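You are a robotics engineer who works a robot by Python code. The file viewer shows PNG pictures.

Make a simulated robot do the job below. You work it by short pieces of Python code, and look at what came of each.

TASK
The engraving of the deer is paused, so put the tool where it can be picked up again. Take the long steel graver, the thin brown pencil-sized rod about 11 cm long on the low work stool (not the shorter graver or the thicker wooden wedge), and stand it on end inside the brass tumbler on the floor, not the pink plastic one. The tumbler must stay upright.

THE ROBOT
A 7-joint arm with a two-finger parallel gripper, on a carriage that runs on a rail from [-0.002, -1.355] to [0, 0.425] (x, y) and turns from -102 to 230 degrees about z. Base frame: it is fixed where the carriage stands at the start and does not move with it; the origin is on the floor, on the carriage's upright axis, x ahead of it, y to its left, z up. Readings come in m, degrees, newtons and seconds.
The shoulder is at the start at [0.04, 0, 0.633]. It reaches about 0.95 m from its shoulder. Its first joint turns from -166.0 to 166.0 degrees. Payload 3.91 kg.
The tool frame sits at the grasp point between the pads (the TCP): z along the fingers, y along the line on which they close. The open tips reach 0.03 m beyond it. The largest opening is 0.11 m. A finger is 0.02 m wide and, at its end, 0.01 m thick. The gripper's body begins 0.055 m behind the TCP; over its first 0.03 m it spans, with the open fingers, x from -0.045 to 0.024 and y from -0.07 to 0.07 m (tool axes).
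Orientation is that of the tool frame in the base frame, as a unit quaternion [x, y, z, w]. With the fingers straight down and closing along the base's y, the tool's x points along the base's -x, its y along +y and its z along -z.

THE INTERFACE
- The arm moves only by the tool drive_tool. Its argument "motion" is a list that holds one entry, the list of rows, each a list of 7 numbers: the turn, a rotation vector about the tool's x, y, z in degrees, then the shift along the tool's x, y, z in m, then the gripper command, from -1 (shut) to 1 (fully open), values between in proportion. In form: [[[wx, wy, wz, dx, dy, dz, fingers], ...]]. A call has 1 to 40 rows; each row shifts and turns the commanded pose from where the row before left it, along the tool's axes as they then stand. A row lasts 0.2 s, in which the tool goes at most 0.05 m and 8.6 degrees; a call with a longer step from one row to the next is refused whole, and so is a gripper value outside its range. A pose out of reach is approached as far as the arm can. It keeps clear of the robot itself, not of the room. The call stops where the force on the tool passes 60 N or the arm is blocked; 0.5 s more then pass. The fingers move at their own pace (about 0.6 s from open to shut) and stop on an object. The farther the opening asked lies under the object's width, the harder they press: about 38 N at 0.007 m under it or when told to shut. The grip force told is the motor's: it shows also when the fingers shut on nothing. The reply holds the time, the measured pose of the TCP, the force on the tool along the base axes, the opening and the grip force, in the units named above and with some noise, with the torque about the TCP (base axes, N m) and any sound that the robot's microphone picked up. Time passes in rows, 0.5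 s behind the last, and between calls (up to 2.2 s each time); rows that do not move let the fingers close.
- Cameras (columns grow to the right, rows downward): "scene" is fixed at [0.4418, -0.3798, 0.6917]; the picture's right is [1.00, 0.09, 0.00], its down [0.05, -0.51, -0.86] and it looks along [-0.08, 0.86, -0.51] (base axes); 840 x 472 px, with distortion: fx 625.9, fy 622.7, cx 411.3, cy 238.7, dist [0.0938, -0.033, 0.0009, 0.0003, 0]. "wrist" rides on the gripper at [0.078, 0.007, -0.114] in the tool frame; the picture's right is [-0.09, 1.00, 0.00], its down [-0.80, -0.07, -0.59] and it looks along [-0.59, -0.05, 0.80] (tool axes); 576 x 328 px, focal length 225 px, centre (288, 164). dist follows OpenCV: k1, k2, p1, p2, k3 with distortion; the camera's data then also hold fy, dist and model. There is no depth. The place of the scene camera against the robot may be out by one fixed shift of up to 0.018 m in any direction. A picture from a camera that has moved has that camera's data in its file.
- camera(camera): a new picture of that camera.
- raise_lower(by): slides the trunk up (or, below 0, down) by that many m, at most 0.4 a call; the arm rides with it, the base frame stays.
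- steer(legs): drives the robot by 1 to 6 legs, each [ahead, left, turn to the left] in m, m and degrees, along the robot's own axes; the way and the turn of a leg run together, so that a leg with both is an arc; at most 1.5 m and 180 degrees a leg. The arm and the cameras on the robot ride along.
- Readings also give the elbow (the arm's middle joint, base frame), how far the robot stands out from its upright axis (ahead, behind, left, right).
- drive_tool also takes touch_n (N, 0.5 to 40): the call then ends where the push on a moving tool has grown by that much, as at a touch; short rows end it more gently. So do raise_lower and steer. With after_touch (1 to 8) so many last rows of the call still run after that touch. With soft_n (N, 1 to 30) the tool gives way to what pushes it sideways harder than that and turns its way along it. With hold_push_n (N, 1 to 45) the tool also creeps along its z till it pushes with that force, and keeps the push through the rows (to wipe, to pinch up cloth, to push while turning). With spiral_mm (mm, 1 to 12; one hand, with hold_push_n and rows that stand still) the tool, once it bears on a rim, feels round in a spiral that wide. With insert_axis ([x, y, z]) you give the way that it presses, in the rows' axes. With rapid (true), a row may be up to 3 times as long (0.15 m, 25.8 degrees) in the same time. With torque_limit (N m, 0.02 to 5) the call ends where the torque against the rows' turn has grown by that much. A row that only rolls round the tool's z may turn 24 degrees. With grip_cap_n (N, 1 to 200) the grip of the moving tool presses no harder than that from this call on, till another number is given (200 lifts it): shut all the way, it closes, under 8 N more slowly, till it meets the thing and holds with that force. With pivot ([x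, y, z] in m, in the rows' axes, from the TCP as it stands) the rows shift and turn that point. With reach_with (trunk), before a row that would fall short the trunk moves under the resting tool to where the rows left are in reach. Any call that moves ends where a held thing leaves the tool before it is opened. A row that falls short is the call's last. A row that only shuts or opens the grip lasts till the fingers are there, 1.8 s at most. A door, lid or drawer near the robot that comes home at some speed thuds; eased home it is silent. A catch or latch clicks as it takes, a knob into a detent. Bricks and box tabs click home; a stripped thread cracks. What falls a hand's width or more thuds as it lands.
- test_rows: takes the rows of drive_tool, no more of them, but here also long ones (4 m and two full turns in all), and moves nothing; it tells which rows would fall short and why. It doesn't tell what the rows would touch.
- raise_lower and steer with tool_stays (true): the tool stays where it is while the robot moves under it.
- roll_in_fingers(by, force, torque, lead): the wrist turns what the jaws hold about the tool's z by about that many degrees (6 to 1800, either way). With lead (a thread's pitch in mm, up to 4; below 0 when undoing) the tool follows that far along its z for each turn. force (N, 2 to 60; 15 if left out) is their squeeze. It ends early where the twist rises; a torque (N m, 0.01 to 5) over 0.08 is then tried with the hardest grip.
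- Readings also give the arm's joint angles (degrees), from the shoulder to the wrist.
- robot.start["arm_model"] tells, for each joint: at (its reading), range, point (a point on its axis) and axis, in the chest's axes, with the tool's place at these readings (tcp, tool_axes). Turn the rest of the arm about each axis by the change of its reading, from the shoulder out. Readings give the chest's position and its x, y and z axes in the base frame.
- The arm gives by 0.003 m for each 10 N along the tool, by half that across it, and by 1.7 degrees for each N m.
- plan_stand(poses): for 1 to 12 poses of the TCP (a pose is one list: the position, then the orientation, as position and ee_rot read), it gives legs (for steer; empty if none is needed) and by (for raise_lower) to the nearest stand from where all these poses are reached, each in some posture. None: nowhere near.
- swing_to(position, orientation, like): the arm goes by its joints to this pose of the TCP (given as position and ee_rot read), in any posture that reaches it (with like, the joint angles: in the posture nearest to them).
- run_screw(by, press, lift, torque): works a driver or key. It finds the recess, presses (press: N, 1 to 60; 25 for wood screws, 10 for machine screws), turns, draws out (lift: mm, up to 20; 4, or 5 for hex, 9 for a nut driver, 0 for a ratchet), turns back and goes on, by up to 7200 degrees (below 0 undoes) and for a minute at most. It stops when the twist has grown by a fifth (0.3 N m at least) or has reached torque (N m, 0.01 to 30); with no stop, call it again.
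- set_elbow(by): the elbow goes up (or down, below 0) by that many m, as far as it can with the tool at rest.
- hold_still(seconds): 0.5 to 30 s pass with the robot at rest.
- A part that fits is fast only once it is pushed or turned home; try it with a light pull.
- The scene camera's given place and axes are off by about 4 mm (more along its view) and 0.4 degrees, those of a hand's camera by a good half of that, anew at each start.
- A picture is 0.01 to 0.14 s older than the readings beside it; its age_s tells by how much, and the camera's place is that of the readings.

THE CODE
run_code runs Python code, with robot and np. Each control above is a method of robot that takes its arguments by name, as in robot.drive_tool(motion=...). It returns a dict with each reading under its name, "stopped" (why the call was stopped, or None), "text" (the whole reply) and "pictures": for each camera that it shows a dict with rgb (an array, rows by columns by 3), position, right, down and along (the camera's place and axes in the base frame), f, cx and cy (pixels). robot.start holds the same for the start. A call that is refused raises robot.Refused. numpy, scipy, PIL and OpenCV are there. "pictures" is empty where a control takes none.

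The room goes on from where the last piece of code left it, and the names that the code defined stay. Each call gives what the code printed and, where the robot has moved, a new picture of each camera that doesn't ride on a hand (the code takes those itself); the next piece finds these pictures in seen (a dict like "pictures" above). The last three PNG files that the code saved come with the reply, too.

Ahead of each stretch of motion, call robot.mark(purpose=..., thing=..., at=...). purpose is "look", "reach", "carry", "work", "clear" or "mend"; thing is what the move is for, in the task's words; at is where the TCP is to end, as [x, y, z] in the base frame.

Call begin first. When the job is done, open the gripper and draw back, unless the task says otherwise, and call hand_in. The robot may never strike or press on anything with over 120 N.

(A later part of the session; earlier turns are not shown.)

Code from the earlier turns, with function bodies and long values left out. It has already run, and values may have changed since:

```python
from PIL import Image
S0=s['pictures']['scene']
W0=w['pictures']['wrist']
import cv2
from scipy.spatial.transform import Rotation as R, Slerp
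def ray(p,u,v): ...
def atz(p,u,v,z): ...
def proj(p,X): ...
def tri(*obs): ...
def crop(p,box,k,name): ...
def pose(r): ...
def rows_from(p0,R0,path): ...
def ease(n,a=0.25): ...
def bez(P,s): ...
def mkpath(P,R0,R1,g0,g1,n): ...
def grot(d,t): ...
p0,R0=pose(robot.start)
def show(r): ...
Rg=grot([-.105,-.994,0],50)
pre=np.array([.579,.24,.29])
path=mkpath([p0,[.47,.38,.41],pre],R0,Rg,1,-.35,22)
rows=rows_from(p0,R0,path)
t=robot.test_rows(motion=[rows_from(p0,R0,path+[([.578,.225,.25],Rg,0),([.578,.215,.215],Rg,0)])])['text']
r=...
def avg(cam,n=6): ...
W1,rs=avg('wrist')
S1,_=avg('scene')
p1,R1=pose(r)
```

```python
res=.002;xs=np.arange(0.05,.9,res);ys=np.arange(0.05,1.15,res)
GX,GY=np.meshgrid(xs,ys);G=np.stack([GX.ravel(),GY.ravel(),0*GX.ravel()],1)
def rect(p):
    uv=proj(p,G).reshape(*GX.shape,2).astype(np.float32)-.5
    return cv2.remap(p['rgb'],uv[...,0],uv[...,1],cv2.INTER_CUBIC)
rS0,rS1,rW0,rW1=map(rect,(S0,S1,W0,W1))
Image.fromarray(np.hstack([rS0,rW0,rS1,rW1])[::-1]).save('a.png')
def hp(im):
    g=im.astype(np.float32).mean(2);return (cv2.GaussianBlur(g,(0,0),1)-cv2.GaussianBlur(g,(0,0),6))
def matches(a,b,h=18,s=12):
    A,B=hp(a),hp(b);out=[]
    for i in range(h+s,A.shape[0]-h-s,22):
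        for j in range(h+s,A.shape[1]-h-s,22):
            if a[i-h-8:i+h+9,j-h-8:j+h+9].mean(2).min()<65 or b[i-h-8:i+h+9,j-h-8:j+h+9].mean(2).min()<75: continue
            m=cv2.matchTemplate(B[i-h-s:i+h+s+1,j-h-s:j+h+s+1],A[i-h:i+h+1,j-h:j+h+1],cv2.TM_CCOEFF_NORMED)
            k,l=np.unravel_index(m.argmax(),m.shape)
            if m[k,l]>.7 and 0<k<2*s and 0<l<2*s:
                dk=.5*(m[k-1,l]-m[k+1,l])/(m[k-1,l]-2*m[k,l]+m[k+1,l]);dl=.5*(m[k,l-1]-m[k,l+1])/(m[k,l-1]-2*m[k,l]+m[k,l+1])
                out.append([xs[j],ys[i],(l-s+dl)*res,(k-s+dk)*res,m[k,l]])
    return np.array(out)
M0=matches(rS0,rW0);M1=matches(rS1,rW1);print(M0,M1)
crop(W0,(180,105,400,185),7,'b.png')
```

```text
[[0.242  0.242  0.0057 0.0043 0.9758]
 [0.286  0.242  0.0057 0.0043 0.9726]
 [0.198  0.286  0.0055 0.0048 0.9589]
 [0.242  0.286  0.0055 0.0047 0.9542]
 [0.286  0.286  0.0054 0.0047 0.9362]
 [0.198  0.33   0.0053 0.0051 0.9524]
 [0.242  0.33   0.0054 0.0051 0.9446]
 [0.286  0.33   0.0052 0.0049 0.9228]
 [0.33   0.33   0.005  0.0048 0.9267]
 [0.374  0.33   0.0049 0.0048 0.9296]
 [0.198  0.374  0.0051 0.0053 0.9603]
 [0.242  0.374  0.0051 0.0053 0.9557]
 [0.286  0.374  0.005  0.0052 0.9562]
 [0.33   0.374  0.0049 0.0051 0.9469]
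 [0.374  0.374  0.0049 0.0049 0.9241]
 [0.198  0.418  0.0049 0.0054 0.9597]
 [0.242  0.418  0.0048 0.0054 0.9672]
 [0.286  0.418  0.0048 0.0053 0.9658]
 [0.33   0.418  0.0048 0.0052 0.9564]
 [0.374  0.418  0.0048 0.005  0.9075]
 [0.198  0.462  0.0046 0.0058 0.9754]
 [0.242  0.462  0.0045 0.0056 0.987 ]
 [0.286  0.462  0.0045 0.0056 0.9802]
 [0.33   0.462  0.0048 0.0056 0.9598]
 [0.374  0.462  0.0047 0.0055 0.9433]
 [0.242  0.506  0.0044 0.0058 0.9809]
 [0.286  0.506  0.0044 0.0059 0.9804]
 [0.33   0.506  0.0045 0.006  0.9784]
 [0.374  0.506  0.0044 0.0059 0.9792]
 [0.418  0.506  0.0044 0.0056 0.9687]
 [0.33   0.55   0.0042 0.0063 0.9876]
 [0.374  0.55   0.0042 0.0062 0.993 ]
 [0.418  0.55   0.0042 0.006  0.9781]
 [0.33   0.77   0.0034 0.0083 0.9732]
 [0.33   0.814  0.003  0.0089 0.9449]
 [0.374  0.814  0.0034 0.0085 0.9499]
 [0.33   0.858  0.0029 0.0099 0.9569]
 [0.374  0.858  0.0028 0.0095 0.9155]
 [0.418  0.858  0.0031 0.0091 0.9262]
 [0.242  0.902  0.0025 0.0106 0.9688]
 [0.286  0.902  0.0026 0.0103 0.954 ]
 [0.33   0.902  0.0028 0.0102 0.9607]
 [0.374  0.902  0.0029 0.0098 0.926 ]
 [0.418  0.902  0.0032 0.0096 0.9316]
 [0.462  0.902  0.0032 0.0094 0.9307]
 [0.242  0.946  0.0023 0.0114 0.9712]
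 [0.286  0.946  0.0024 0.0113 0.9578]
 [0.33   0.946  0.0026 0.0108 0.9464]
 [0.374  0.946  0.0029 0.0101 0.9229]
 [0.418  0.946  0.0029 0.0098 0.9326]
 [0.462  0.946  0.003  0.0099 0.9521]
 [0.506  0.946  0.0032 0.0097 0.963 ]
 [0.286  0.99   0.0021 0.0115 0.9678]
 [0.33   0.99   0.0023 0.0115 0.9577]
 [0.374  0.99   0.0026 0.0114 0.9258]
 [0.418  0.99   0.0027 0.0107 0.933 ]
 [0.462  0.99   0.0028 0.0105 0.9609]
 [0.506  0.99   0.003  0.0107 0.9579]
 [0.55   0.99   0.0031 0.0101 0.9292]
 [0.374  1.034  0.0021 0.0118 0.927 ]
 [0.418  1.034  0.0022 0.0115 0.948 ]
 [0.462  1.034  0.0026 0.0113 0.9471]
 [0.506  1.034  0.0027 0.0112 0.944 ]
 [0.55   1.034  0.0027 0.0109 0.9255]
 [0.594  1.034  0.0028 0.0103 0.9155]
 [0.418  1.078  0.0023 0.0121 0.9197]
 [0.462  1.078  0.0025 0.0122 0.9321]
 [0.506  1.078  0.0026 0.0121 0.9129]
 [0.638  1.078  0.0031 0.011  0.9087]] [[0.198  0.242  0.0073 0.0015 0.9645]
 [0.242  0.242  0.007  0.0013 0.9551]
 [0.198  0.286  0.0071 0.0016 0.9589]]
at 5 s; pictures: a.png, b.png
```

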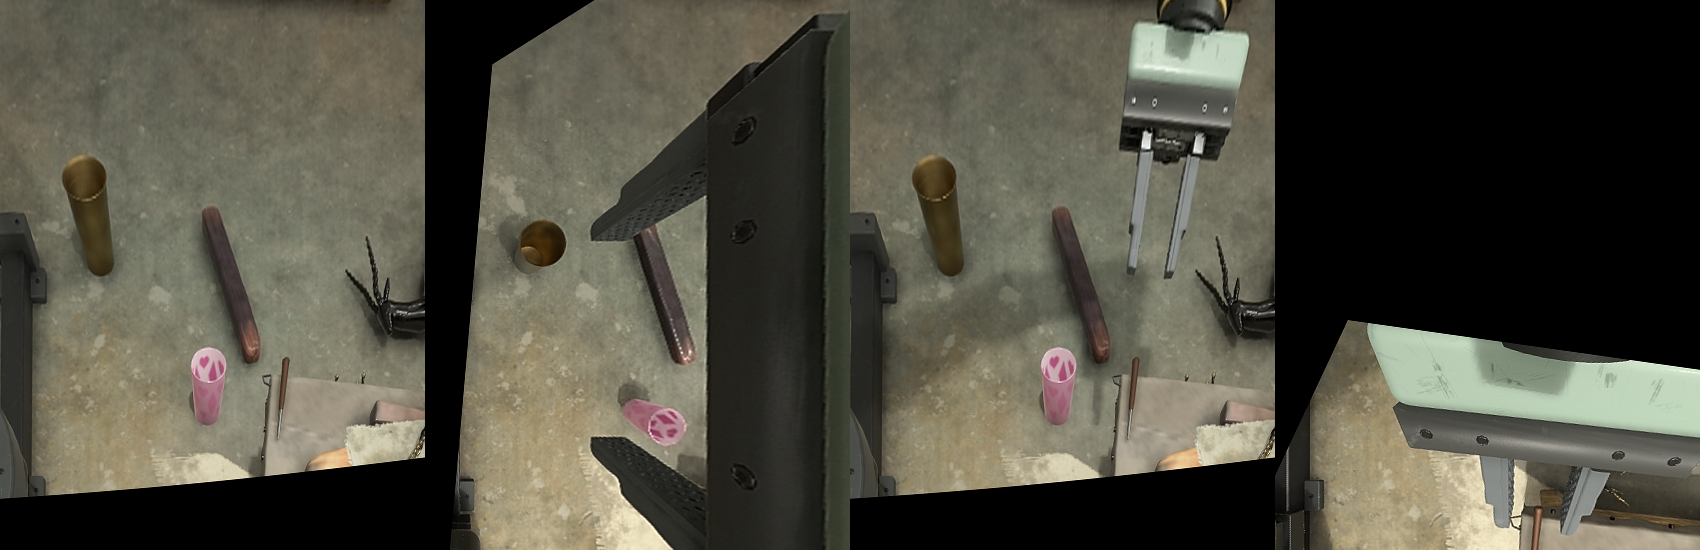

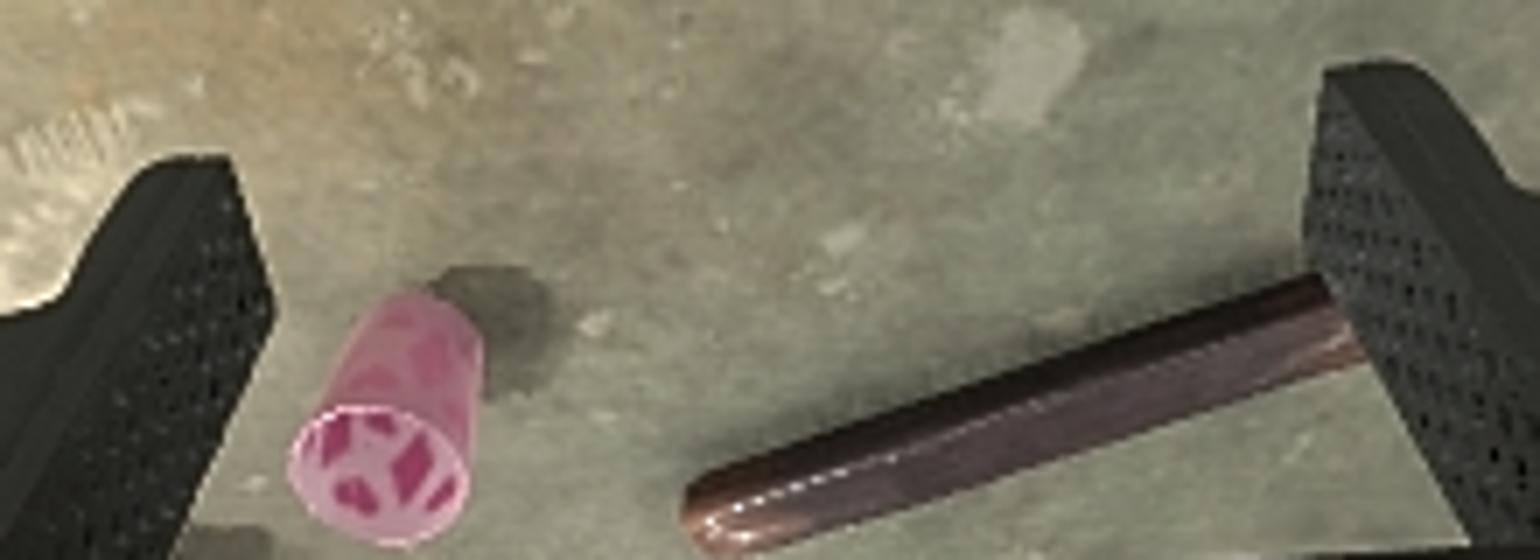

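```python
from scipy.optimize import least_squares
def corr(p,v):
    q=dict(p);B=np.stack([p['right'],p['down'],p['along']],1);B2=B@R.from_rotvec(v[3:6]).as_matrix()
    q['position']=np.array(p['position'])+B@v[:3];q['right'],q['down'],q['along']=B2.T;return q
def tool_from_cam(W):
    B0=np.stack([W0['right'],W0['down'],W0['along']],1);B=np.stack([W['right'],W['down'],W['along']],1)
    D=R.from_matrix(B@B0.T);return W['position']+D.apply(np.array([.2125,.4812,.4025])-W0['position']),D*R0
print(tool_from_cam(W1)[0],tool_from_cam(W1)[1].as_quat(),p1)
fl=[]
for M,Sx,Wx in((M0[::3],S0,W0),(M1,S1,W1)):
    a=np.c_[M[:,:2],np.zeros(len(M))];b=np.c_[M[:,:2]+M[:,2:4],np.zeros(len(M))]
    fl.append((Wx,proj(Sx,a),proj(Wx,b)))
fo=[('w',W0,p0,R0,[1,-.055],(180+229/7,105+156/7)),('w',W0,p0,R0,[-1,-.055],(180+275/7,105+315/7)),('w',W0,p0,R0,[1,.055],(180+1324/7,105+69/7)),('w',W0,p0,R0,[-1,.055],(180+1300/7,105+240/7)),
('w',W1,p1,R1,[1,-.0176],(263.7,123.2)),('w',W1,p1,R1,[1,.0176],(315.3,119.0)),
('s',S1,p1,R1,[1,.0176],(553.7,290.1)),('s',S1,p1,R1,[-1,.0176],(552.2,294.5)),('s',S1,p1,R1,[1,-.0176],(587.2,294.1)),('s',S1,p1,R1,[-1,-.0176],(585.2,298.5)),
('s',S0,p0,R0,[1,.055],(307.0,108.7)),('s',S0,p0,R0,[-1,.055],(319.3,109.1)),('s',S0,p0,R0,[-1,-.055],(302.3,135.0))]
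def resid(v,verbose=False):
    o=[];Sc=corr(S0,v[:6])
    for Wx,a,b in fl:
        X=np.array([atz(Sc,*u,0) for u in a]);o+=list(((proj(corr(Wx,v[6:12]),X)-b)/.3).ravel())
    for c,P,p,Rr,(sx,y),uv in fo:
        X=p+Rr.apply([sx*(.01+v[12]),y+np.sign(y)*v[13],.03+v[14]])
        e=proj(corr(P,v[:6] if c=='s' else v[6:12]),X)[0]-uv;o+=list(e/.5)
        if verbose:print(c,e)
    o+=list(v/np.array([.01]*3+[.007]*3+[.0025]*3+[.004]*3+[.0005]*3));return np.array(o)
sol=least_squares(resid,np.zeros(15),x_scale=.003,diff_step=None,jac='3-point');V=sol.x;print(V,sol.cost);resid(V,True)
Sc=corr(S1,V[:6]);W0c=corr(W0,V[6:12]);W1c=corr(W1,V[6:12])
tip=tri((Sc,568.1,430.6),(W1c,283.5,57.3));fer=tri((Sc,567,399.2),(W1c,285.4,85.3));end=tri((Sc,565.7,355.8),(W1c,289.4,142.3));cor=tri((Sc,550.5,366.3),(W1c,304.5,133))
print(tip,fer,end,cor,np.linalg.norm(tip[0]-end[0]),sep='\n')
print('nails',tri((Sc,546,390.5),(W1c,300.8,91.2)),tri((Sc,547.3,417.8),(W1c,297,62.3)))
print('brass rim',tri((Sc,358,233.3),(W0c,373,72.5)))
```

```text
[0.5793 0.2413 0.2883] [-0.6044  0.6751 -0.2814 -0.3159] [0.5778 0.2392 0.2886]
[ 0.0122  0.0066 -0.0019  0.0082 -0.0068  0.0022 -0.0023  0.0006 -0.0036
  0.0003  0.0017 -0.0014 -0.0006  0.0007 -0.001 ] 39.31623542859983
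w [-0.3965  1.3008]
w [-0.0899  0.2857]
w [-0.6997  1.5456]
w [-0.4311  0.3373]
w [ 0.8527 -1.7866]
w [ 0.6522 -1.6913]
s [-0.074   0.5236]
s [0.1973 0.4563]
s [0.2749 0.4133]
s [0.2113 0.3009]
s [ 0.2492 -0.2898]
s [-0.0502 -0.3117]
s [-0.7504 -0.3244]
(array([0.5669, 0.089 , 0.1905]), [np.float64(5.461344438342058e-05), np.float64(5.461344438350379e-05)])
(array([0.5706, 0.1296, 0.1942]), [np.float64(0.00023953511757102014), np.float64(0.00023953511757082306)])
(array([0.5776, 0.1992, 0.1951]), [np.float64(0.000342559786907056), np.float64(0.0003425597869069684)])
(array([0.5595, 0.1886, 0.1869]), [np.float64(0.00012443933757749458), np.float64(0.00012443933757724557)])
0.11082369680608625
nails (array([0.5521, 0.1408, 0.1935]), [np.float64(0.0026736312597906127), np.float64(0.0026736312597907185)]) (array([0.5498, 0.1017, 0.1928]), [np.float64(0.0025523906082708676), np.float64(0.0025523906082708125)])
brass rim (array([0.2522, 0.6292, 0.0998]), [np.float64(0.0007576754137441942), np.float64(0.0007576754137442691)])
at 5 s; pictures: none, as the robot has not moved
```

```python
print(rs[0].keys())
for x in rs: print(x.get('position'),x['pictures']['wrist']['position'])
am=robot.start['arm_model']
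def fk(q,chest=(.0004,-.0003,.6331)):
    p=np.array(am['tcp']);Rr=R.from_matrix(np.array(am['tool_axes']).T)
    for i in range(6,-1,-1):
        D=R.from_rotvec(np.array(am['axis'][i])*np.radians(q[i]-am['at'][i]));c=np.array(am['point'][i]);p=c+D.apply(p-c);Rr=D*Rr
    return p+chest,Rr
print(fk(r['joint angles'])[0],fk(r['joint angles'])[1].as_quat())
print(R0.inv().apply(W0['position']-p0),R1.inv().apply(W1['position']-p1))
pa,Ra=tool_from_cam(W0);pb,Rb=tool_from_cam(W1)
fo=[(c,P,(pa if p is p0 else pb),(Ra if p is p0 else Rb),k,uv) for c,P,p,Rr,k,uv in fo]
sol=least_squares(resid,np.zeros(15),x_scale=.003,jac='3-point');V=sol.x;print(V,sol.cost);resid(V,True)
Sc=corr(S1,V[:6]);W0c=corr(W0,V[6:12]);W1c=corr(W1,V[6:12])
tip=tri((Sc,568.1,430.6),(W1c,283.5,57.3));fer=tri((Sc,567,399.8),(W1c,285.4,85.8));end=tri((Sc,565.7,355.8),(W1c,289.4,142.3));cor=tri((Sc,550.5,366.3),(W1c,304.5,133))
print(tip,fer,end,cor,np.linalg.norm(tip[0]-end[0]),sep='\n')
print('brass rim',tri((Sc,358,233.3),(W0c,373,72.5)))
for z in(.184,.187,.19):print(z,[atz(Sc,u,v,z) for u,v in((558,367.5),(575,370.3),(605,373.7))],[atz(W1c,u,v,z) for u,v in((298,133.5),(275,135),(244,137))])
```

```text
dict_keys(['stopped', 'text', 'taken', 'pictures'])
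None [0.576  0.2788 0.4218]
None [0.576  0.2788 0.4218]
None [0.576  0.2788 0.4218]
None [0.576  0.2788 0.4218]
None [0.576  0.2788 0.4218]
None [0.576  0.2788 0.4218]
[0.579  0.2385 0.2903] [-0.604   0.6751 -0.2822 -0.3159]
[ 0.0788  0.0074 -0.1143] [ 0.077   0.0064 -0.1155]
[ 0.0147  0.0055 -0.0027  0.007  -0.009   0.0011 -0.0029  0.0011 -0.0028
  0.0011  0.0023 -0.0032 -0.0002  0.0006 -0.0006] 12.949629461707659
w [-0.3638 -0.2766]
w [ 0.2418 -0.0607]
w [-0.0316  0.1627]
w [-0.0109  0.2427]
w [ 0.1902 -0.1201]
w [-0.123   0.1574]
s [0.1906 0.3396]
s [0.4413 0.4442]
s [0.1969 0.2657]
s [0.085  0.3221]
s [-0.1447 -0.1878]
s [ 0.1175 -0.1814]
s [-0.6937 -0.1859]
(array([0.568 , 0.0896, 0.1906]), [np.float64(0.00039627656668694155), np.float64(0.0003962765666871824)])
(array([0.5718, 0.1302, 0.1934]), [np.float64(8.937101881902435e-05), np.float64(8.93710188189616e-05)])
(array([0.5784, 0.1996, 0.1954]), [np.float64(7.269660471931291e-05), np.float64(7.269660471944533e-05)])
(array([0.5604, 0.189 , 0.1872]), [np.float64(0.00036338117393150746), np.float64(0.0003633811739314352)])
0.11061691941693404
brass rim (array([0.2522, 0.6282, 0.0999]), [np.float64(0.0007083946945284175), np.float64(0.00070839469452842)])
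0.184 [array([0.5699, 0.1914, 0.184 ]), array([0.5888, 0.1886, 0.184 ]), array([0.6221, 0.1865, 0.184 ])] [array([0.5672, 0.187 , 0.184 ]), array([0.5932, 0.1839, 0.184 ]), array([0.6287, 0.1796, 0.184 ])]
0.187 [array([0.5692, 0.188 , 0.187 ]), array([0.5881, 0.1852, 0.187 ]), array([0.6211, 0.1831, 0.187 ])] [array([0.5673, 0.1882, 0.187 ]), array([0.593 , 0.1851, 0.187 ]), array([0.6281, 0.1809, 0.187 ])]
0.19 [array([0.5686, 0.1846, 0.19  ]), array([0.5873, 0.1818, 0.19  ]), array([0.6201, 0.1797, 0.19  ])] [array([0.5674, 0.1894, 0.19  ]), array([0.5928, 0.1863, 0.19  ]), array([0.6275, 0.1821, 0.19  ])]
at 5 s; pictures: none, as the robot has not moved
```

```python
d=tip[0]-end[0];dh=d*[1,1,0];dh/=np.linalg.norm(dh);Rg=grot(dh,50)
grasp=np.array([.5793,.2091,.214])
near=grasp+[.0005,.006,.014]
robot.mark(purpose='reach',thing='long steel graver',at=grasp.tolist())
rows=rows_from(pb,Rb,mkpath([pb,near],Rb,Rg,-.35,-.5,6))
r=robot.drive_tool(motion=[rows]);show(r)
W2,_=avg('wrist',4);S2,_=avg('scene',4);p2,R2=tool_from_cam(W2);print(p2,near,(R2*Rg.inv()).as_rotvec(degrees=True))
W2c=corr(W2,V[6:12]);print(proj(W2c,np.array([tip[0],fer[0],end[0],cor[0]])))
crop(W2,(230,10,350,160),7,'a.png');crop(S2,(520,300,620,440),7,'b.png')
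```

```text
{'stopped': None, 'position': [0.5789, 0.2135, 0.2316], 'ee_rot': [-0.611, 0.669, -0.284, -0.313], 'contact_force': [0.0, -0.1, 0.2], 'torque': [0.0, 0.01, -0.01], 'gripper_width': 0.0281, 'gripper_force': 0.1, 'joint angles': [-35.3, 92.3, -4.1, 40.9, -32.4, 84.3, -36.0]}
[0.5793 0.216  0.2288] [0.5798 0.2151 0.228 ] [-0.0659  0.0773  0.0395]
[[284.6193  35.5412]
 [286.7469  71.9965]
 [290.9947 147.4526]
 [310.9094 135.0311]]
at 7 s; pictures: scene, a.png, b.png
```

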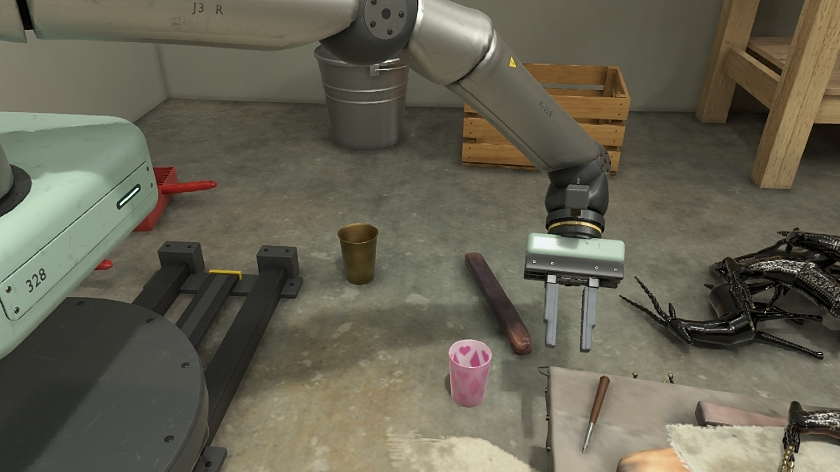

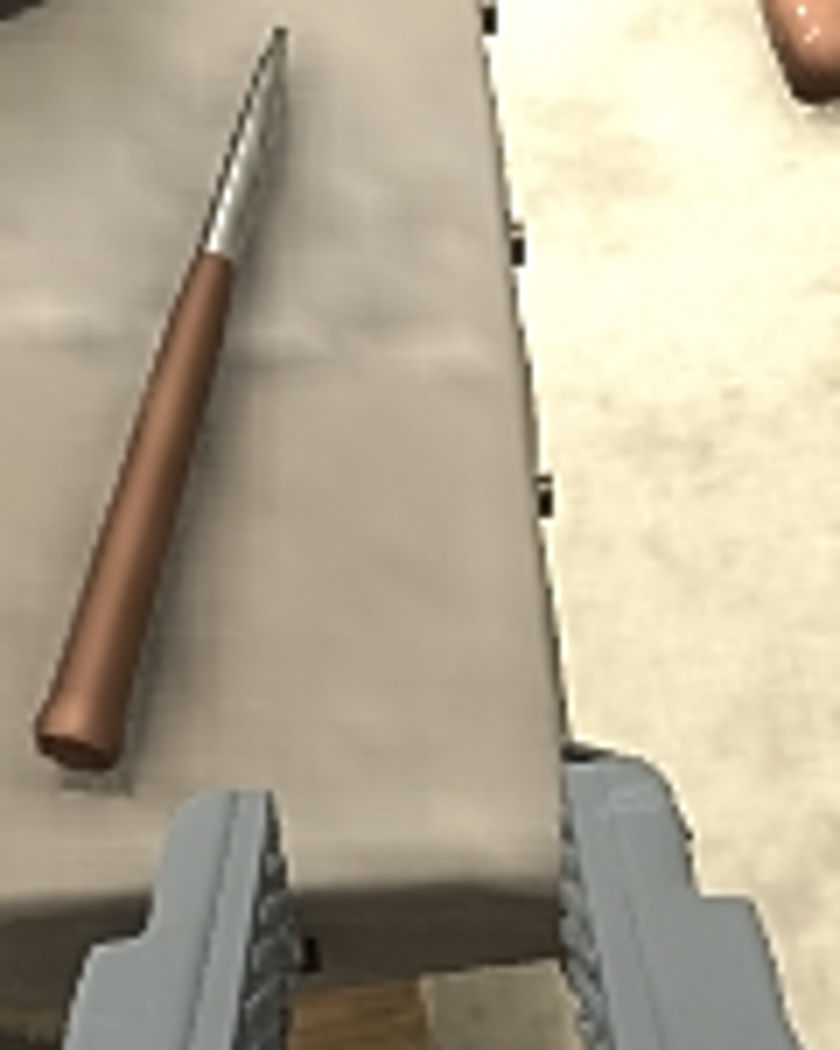

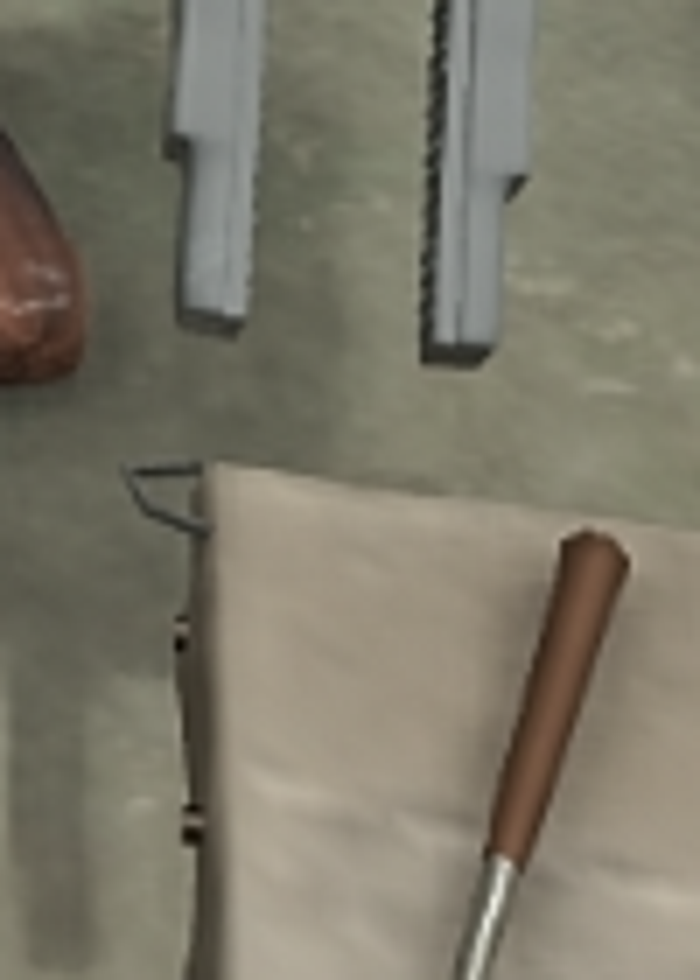

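```python
print(r['text'])
W2b,_=avg('wrist',4);S2b,_=avg('scene',4);print(np.abs(W2b['rgb'].astype(int)-W2['rgb'])[10:130,230:280].max(),tool_from_cam(W2b)[0])
crop(W2b,(220,5,320,135),8,'a.png');crop(S2b,(560,365,640,465),10,'b.png');crop(W2b,(0,0,576,328),2,'w.png')
```

```text
time_s: 6.7
position: [0.5789, 0.2135, 0.2316]
ee_rot: [-0.611, 0.669, -0.284, -0.313]
contact_force: [0.0, -0.1, 0.2]
torque: [0.0, 0.01, -0.01]
gripper_width: 0.0281
gripper_force: 0.1
joint angles: [-35.3, 92.3, -4.1, 40.9, -32.4, 84.3, -36.0]
elbow: [0.3505, 0.2182, 0.5829]
joints allow a turn about the tool's z of: [220.0, -140.0]
trunk travel left (down, up): [-0.078, 0.512]
robot x, y, heading: [-0.0017, 0.0002, -0.3]
stands out: [0.652, 0.209, 0.635, 1.566]
chest position: [0.0004, -0.0003, 0.6331]
chest axes: [[1.0, 0.0, 0.0], [0.0, 1.0, 0.0], [0.0, 0.0, 1.0]]
6 [0.5793 0.216  0.2288]
at 7 s; pictures: a.png, b.png, w.png
```

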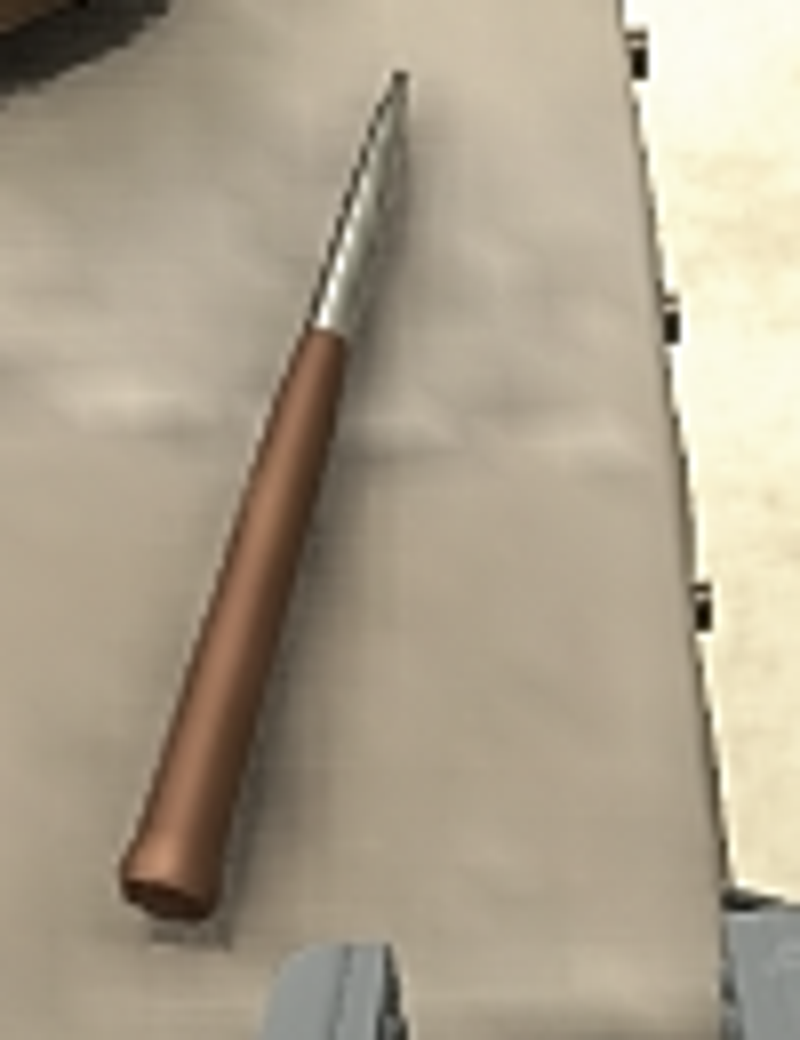

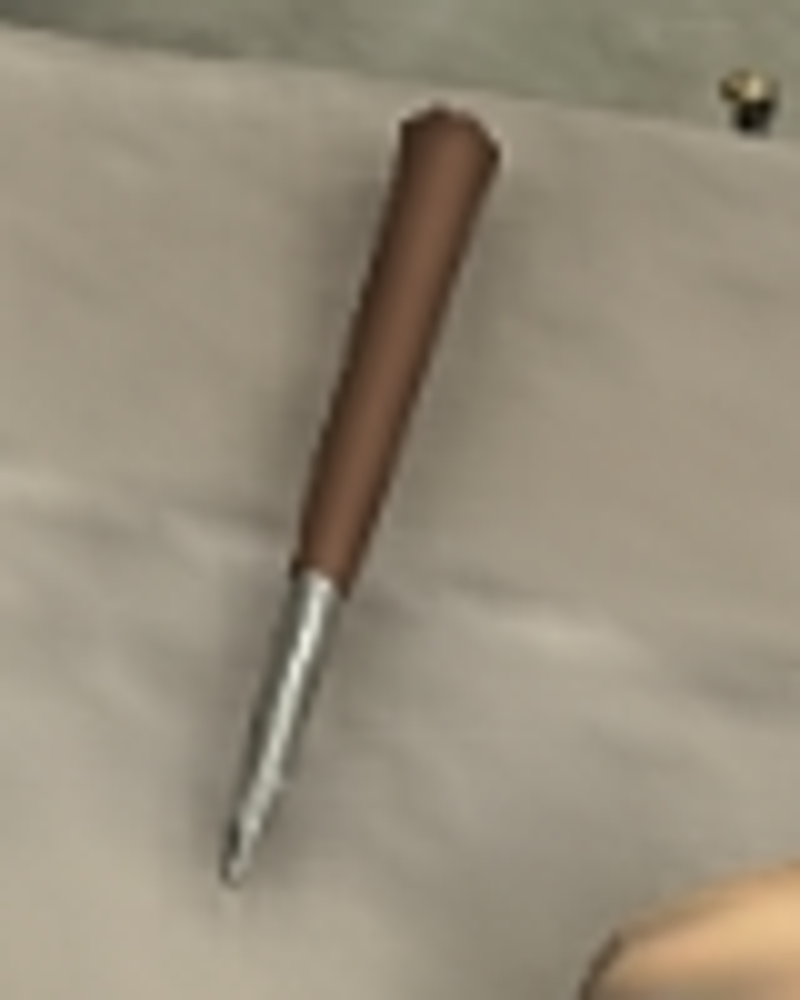

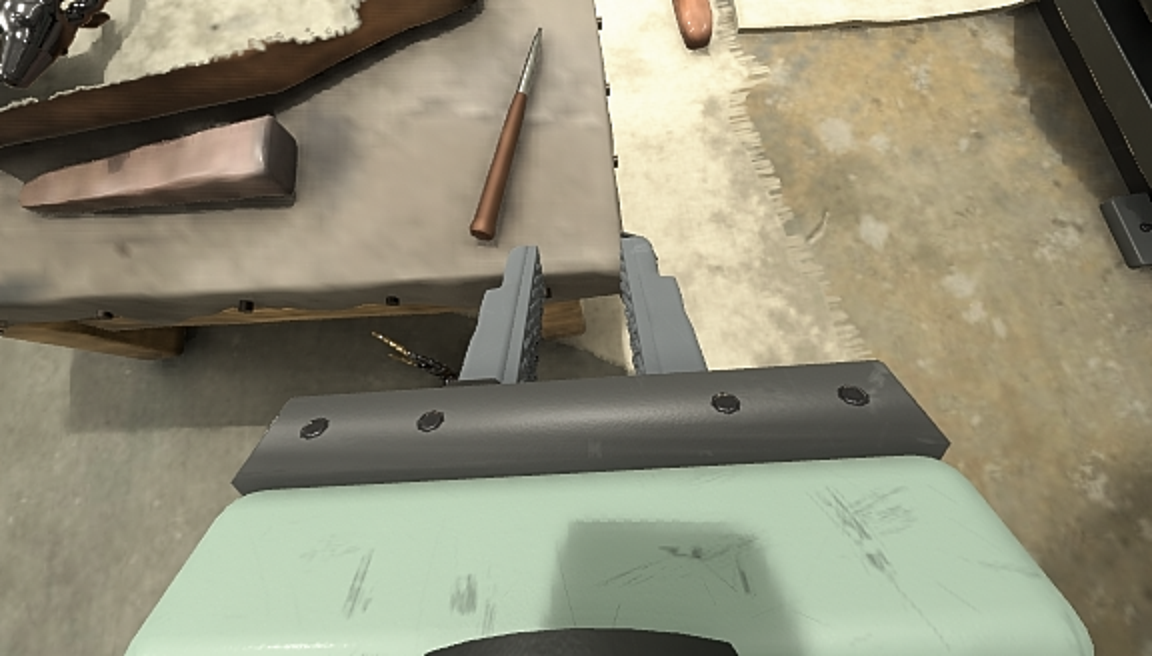

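```python
tip=tri((Sc,583.1,453.3),(W2c,270.1,14.0));fer=tri((Sc,592.1,423.4),(W2c,261.2,46.4));end=tri((Sc,605,380.2),(W2c,241.5,114.3))
print(tip,fer,end,np.linalg.norm(tip[0]-end[0]),sep='\n')
print('fingers seen',(520+250/7,300+317/7),(520+241/7,300+336/7),(520+435/7,300+343/7),(520+422/7,300+366/7))
for pp in(p2,np.array(r['position'])):
    print(proj(Sc,np.array([pp+R2.apply([x*.0098,y*.0145,.0294]) for y in(1,-1) for x in(1,-1)])))
# stool surface height from texture
def plane_score(c,z,A,B,h=.015):
    g=np.arange(-h,h,.0007);X,Y=np.meshgrid(c[0]+g,c[1]+g);P=np.stack([X.ravel(),Y.ravel(),0*X.ravel()+z],1);o=[]
    for p in(A,B):
        uv=proj(p,P).reshape(*X.shape,2).astype(np.float32)-.5
        im=cv2.remap(p['rgb'].astype(np.float32).mean(2),uv[...,0],uv[...,1],cv2.INTER_CUBIC);im=cv2.GaussianBlur(im,(0,0),1)-cv2.GaussianBlur(im,(0,0),6);o.append(im.ravel())
    return np.corrcoef(*o)[0,1]
zs=np.arange(.18,.198,.0005)
for c in((.6,.11),(.62,.11),(.6,.15),(.615,.16),(.63,.16),(.6,.08)):
    s=[plane_score(c,z,Sc,W1c) for z in zs];print(c,zs[np.argmax(s)],max(s))
S2c=corr(S2b,V[:6])
for c in((.575,.115),(.63,.11),(.58,.16),(.64,.16)):
    s=[plane_score(c,z,S2c,W2c,.012) for z in zs];print(c,zs[np.argmax(s)],max(s))
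```

```text
(array([0.5787, 0.0621, 0.1905]), [np.float64(0.0005942095052332453), np.float64(0.0005942095052332797)])
(array([0.592 , 0.0992, 0.1934]), [np.float64(0.0012346600247294067), np.float64(0.0012346600247291595)])
(array([0.6158, 0.1636, 0.1946]), [np.float64(0.0009027105160460882), np.float64(0.0009027105160460616)])
0.10814326075539503
fingers seen (555.7142857142857, 345.2857142857143) (554.4285714285714, 348.0) (582.1428571428571, 349.0) (580.2857142857143, 352.2857142857143)
[[554.452  346.3813]
 [553.0303 349.4504]
 [580.8678 349.7003]
 [578.7747 352.7112]]
[[554.5448 345.8808]
 [553.1138 348.9772]
 [581.0941 349.2123]
 [578.985  352.25  ]]
(0.6, 0.11) 0.1885 0.9727584895543407
(0.62, 0.11) 0.189 0.9703582539050031
(0.6, 0.15) 0.1885 0.9535932388472774
(0.615, 0.16) 0.197 0.3112912171679053
(0.63, 0.16) 0.189 0.7412158583767968
(0.6, 0.08) 0.1885 0.957769747015139
(0.575, 0.115) 0.1885 0.9074794712458408
(0.63, 0.11) 0.1895 0.9042364271758168
(0.58, 0.16) 0.1885 0.7824555632239879
(0.64, 0.16) 0.1885 0.8378077483303608
at 7 s; pictures: none, as the robot has not moved
```

```python
e_=atz(W2c,241.5,114.3,.195);f_=atz(W2c,261.2,46.4,.1934);t_=atz(W2c,270.1,14,.1906);print(e_,f_,t_)
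dh=(t_-e_)*[1,1,0];dh/=np.linalg.norm(dh);T=38;Rg=grot(dh,T);print(dh)
C=e_+dh*.015;C[2]=.190
grasp=C+Rg.apply([.0098,0,-.0294]);near=grasp+[0,0,.013];print(grasp)
path=mkpath([p2,(p2+near)/2+[.01,.01,.015],near],R2,Rg,-.5,-.5,7)
t=robot.test_rows(motion=[rows_from(p2,R2,path+[(grasp-[0,0,.004],Rg,-.5)])])['text'];print(t)
if 'every row' in t:
    robot.mark(purpose='reach',thing='long steel graver',at=grasp.tolist())
    r=robot.drive_tool(motion=[rows_from(p2,R2,path)]);show(r)
    W3,_=avg('wrist',4);S3,_=avg('scene',4);p3,R3=tool_from_cam(W3);print(p3,near,(R3*Rg.inv()).as_rotvec(degrees=True))
    W3c=corr(W3,V[6:12]);print(proj(W3c,np.array([t_,f_,e_])))
    crop(W3,(230,10,350,170),7,'a.png');crop(S3,(555,320,655,460),7,'b.png')
```

```text
[0.6148 0.164  0.195 ] [0.5907 0.0996 0.1934] [0.5781 0.0624 0.1906]
[-0.3397 -0.9405 -0.    ]
[0.6133 0.1597 0.2192]
every row is in reach
{'stopped': None, 'position': [0.614, 0.1576, 0.2337], 'ee_rot': [-0.547, 0.772, -0.188, -0.263], 'contact_force': [-0.2, -0.1, -0.7], 'torque': [0.02, 0.04, 0.0], 'gripper_width': 0.0281, 'gripper_force': 0.0, 'joint angles': [-24.5, 88.0, -1.0, 44.0, -26.0, 77.3, -33.9]}
[0.6146 0.1593 0.2327] [0.6133 0.1597 0.2322] [ 0.3157 -0.1868  0.4516]
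[[287.2423  33.6839]
 [290.8104  79.2836]
 [294.7898 164.2248]]
at 9 s; pictures: scene, a.png, b.png
```

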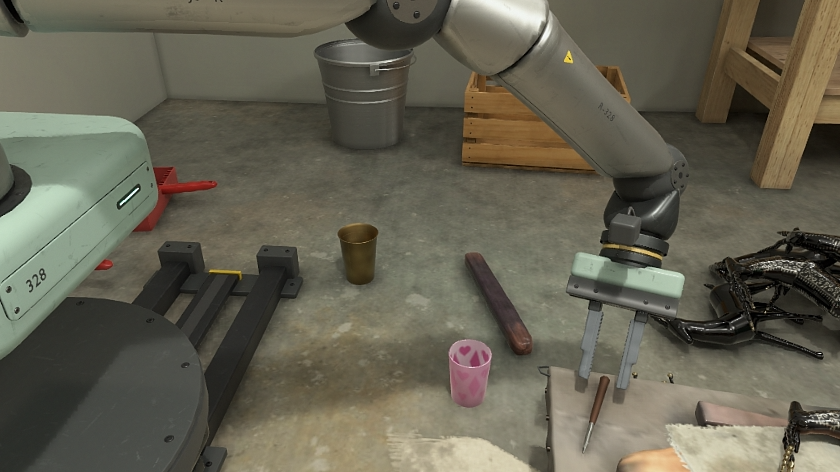

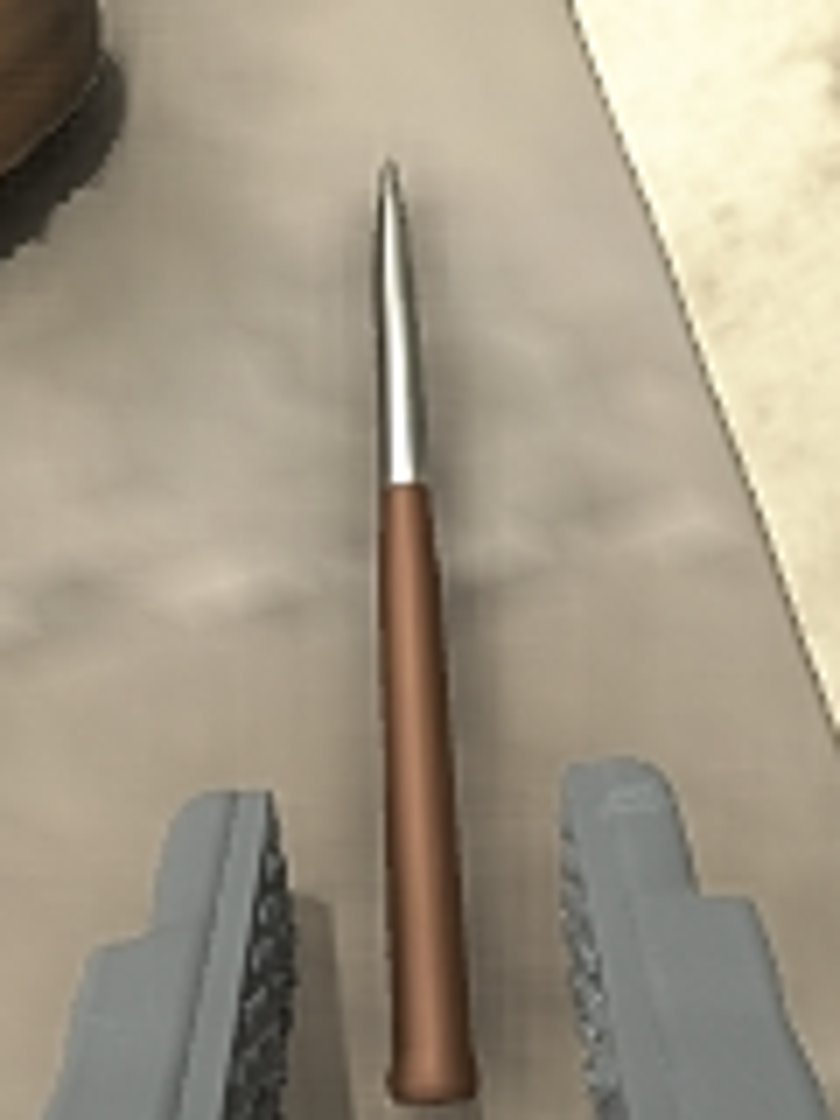

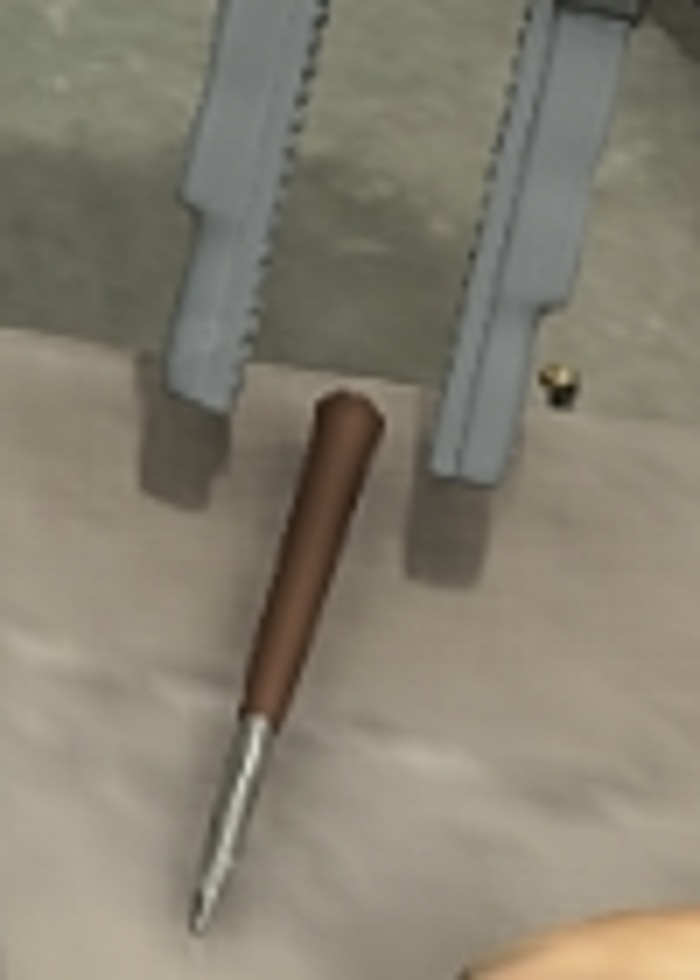

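```python
e3=atz(W3c,291.8,163.5,.195);f3=atz(W3c,288,79.5,.1934);t3=atz(W3c,285.7,32.5,.1906)
print([R3.inv().apply(x-p3) for x in(e3,f3,t3)])
dy=R3.inv().apply(e3*.8+f3*.2-p3)[1]
g=p3+R3.apply([0,dy,0]);g[2]=.2185
Rl=R.from_rotvec((R3*Rg.inv()).as_rotvec()*[0,0,1])*Rg
path=[(p3+(g-p3)*s,Rl,-.5) for s in(.3,.6,.8,.92,1)]
r=robot.drive_tool(motion=[rows_from(p3,R3,path)],touch_n=3);print(r['text'])
W4,_=avg('wrist',4);S4,_=avg('scene',4);p4,R4=tool_from_cam(W4);print(p4,g)
crop(W4,(240,90,340,195),8,'a.png');crop(S4,(565,350,645,430),10,'b.png')
```

```text
[array([-0.026 , -0.0009,  0.0275]), array([0.0269, 0.0004, 0.0703]), array([0.0571, 0.0011, 0.0972])]
time_s: 9.9
position: [0.6139, 0.1566, 0.2212]
ee_rot: [-0.546, 0.772, -0.191, -0.265]
contact_force: [0.1, 0.3, 0.3]
torque: [-0.03, 0.04, -0.03]
gripper_width: 0.0281
gripper_force: 0.1
joint angles: [-24.6, 90.7, -1.2, 40.6, -26.1, 78.2, -34.1]
elbow: [0.3836, 0.1553, 0.5909]
joints allow a turn about the tool's z of: [220.0, -140.0]
trunk travel left (down, up): [-0.078, 0.512]
robot x, y, heading: [-0.0017, 0.0002, -0.3]
stands out: [0.717, 0.209, 0.635, 1.566]
chest position: [0.0004, -0.0003, 0.633]
chest axes: [[1.0, 0.0, 0.0], [0.0, 1.0, 0.0], [0.0, 0.0, 1.0]]
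[0.6148 0.1579 0.2203] [0.6152 0.1591 0.2185]
at 10 s; pictures: scene, a.png, b.png
```

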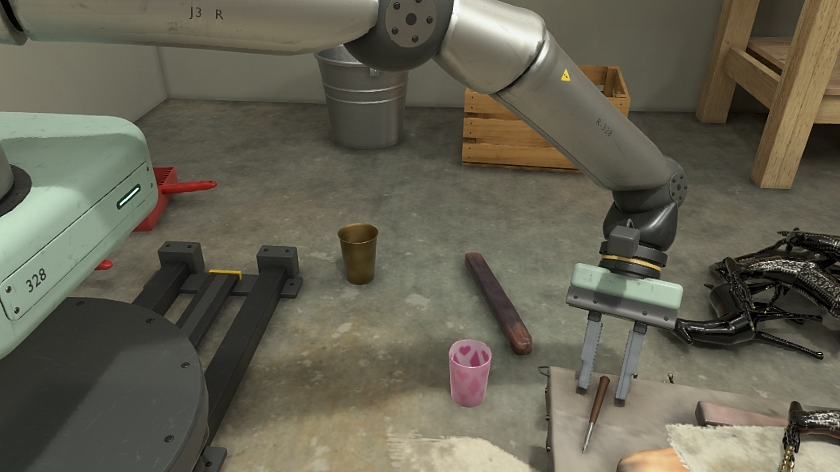

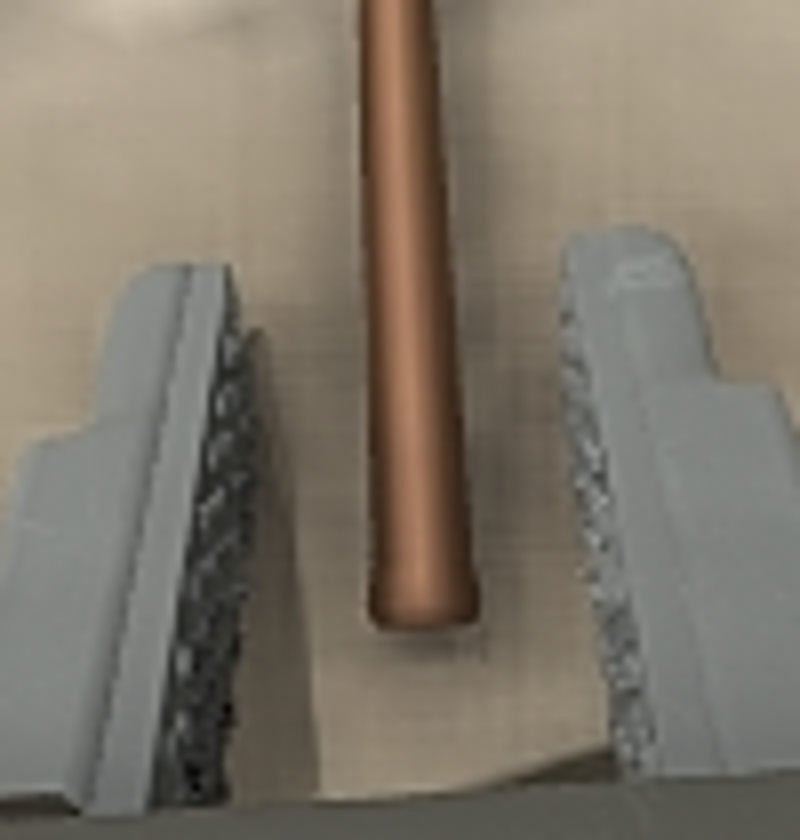

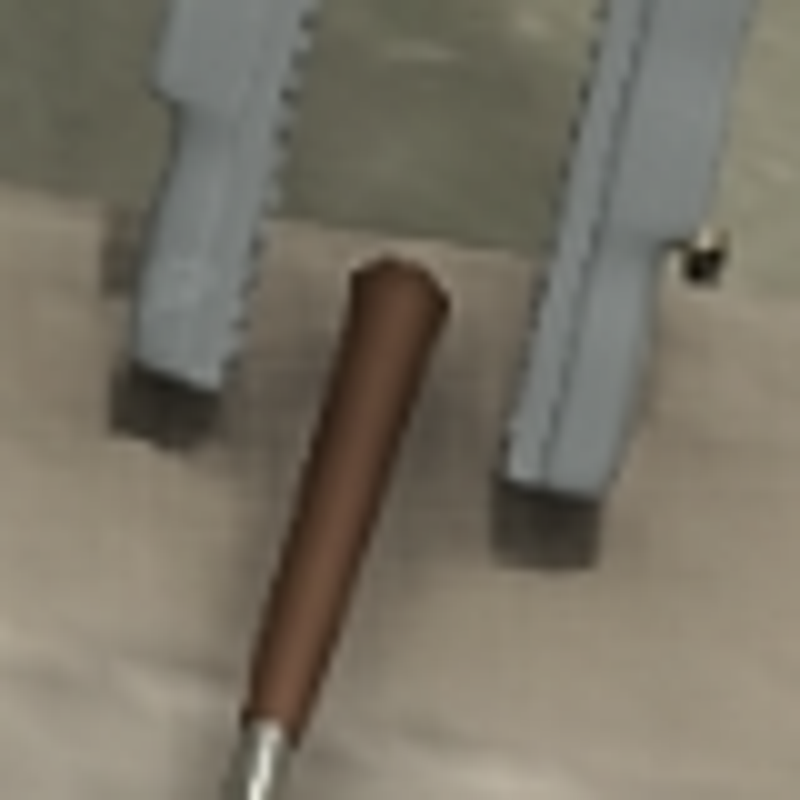

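```python
g=p4+[0,0,-.0018]
r=robot.drive_tool(motion=[rows_from(p4,R4,[(g,R4,-.6),(g,R4,-1),(g,R4,-1)])],grip_cap_n=25);print(r['text'])
W5,_=avg('wrist',4);S5,_=avg('scene',4);p5,R5=tool_from_cam(W5);print(p5,g)
crop(W5,(230,10,350,195),5,'a.png');crop(S5,(565,350,645,460),8,'b.png')
```

```text
time_s: 11.2
position: [0.6145, 0.1571, 0.2195]
ee_rot: [-0.547, 0.771, -0.19, -0.267]
contact_force: [-1.7, 0.6, 2.3]
mean force: [-0.98, 0.47, 2.82]
torque: [-0.02, 0.06, -0.01]
gripper_width: 0.0081
gripper_force: 28.5
joint angles: [-24.6, 91.0, -1.2, 40.1, -26.0, 78.5, -34.2]
elbow: [0.3838, 0.1585, 0.5872]
joints allow a turn about the tool's z of: [220.0, -140.0]
trunk travel left (down, up): [-0.078, 0.512]
robot x, y, heading: [-0.0017, 0.0002, -0.3]
stands out: [0.717, 0.209, 0.635, 1.566]
chest position: [0.0003, -0.0003, 0.6331]
chest axes: [[1.0, -0.0001, 0.0002], [0.0001, 1.0, 0.0], [-0.0002, 0.0, 1.0]]
[0.6154 0.1593 0.2173] [0.6148 0.1579 0.2185]
at 11 s; pictures: scene, a.png, b.png
```

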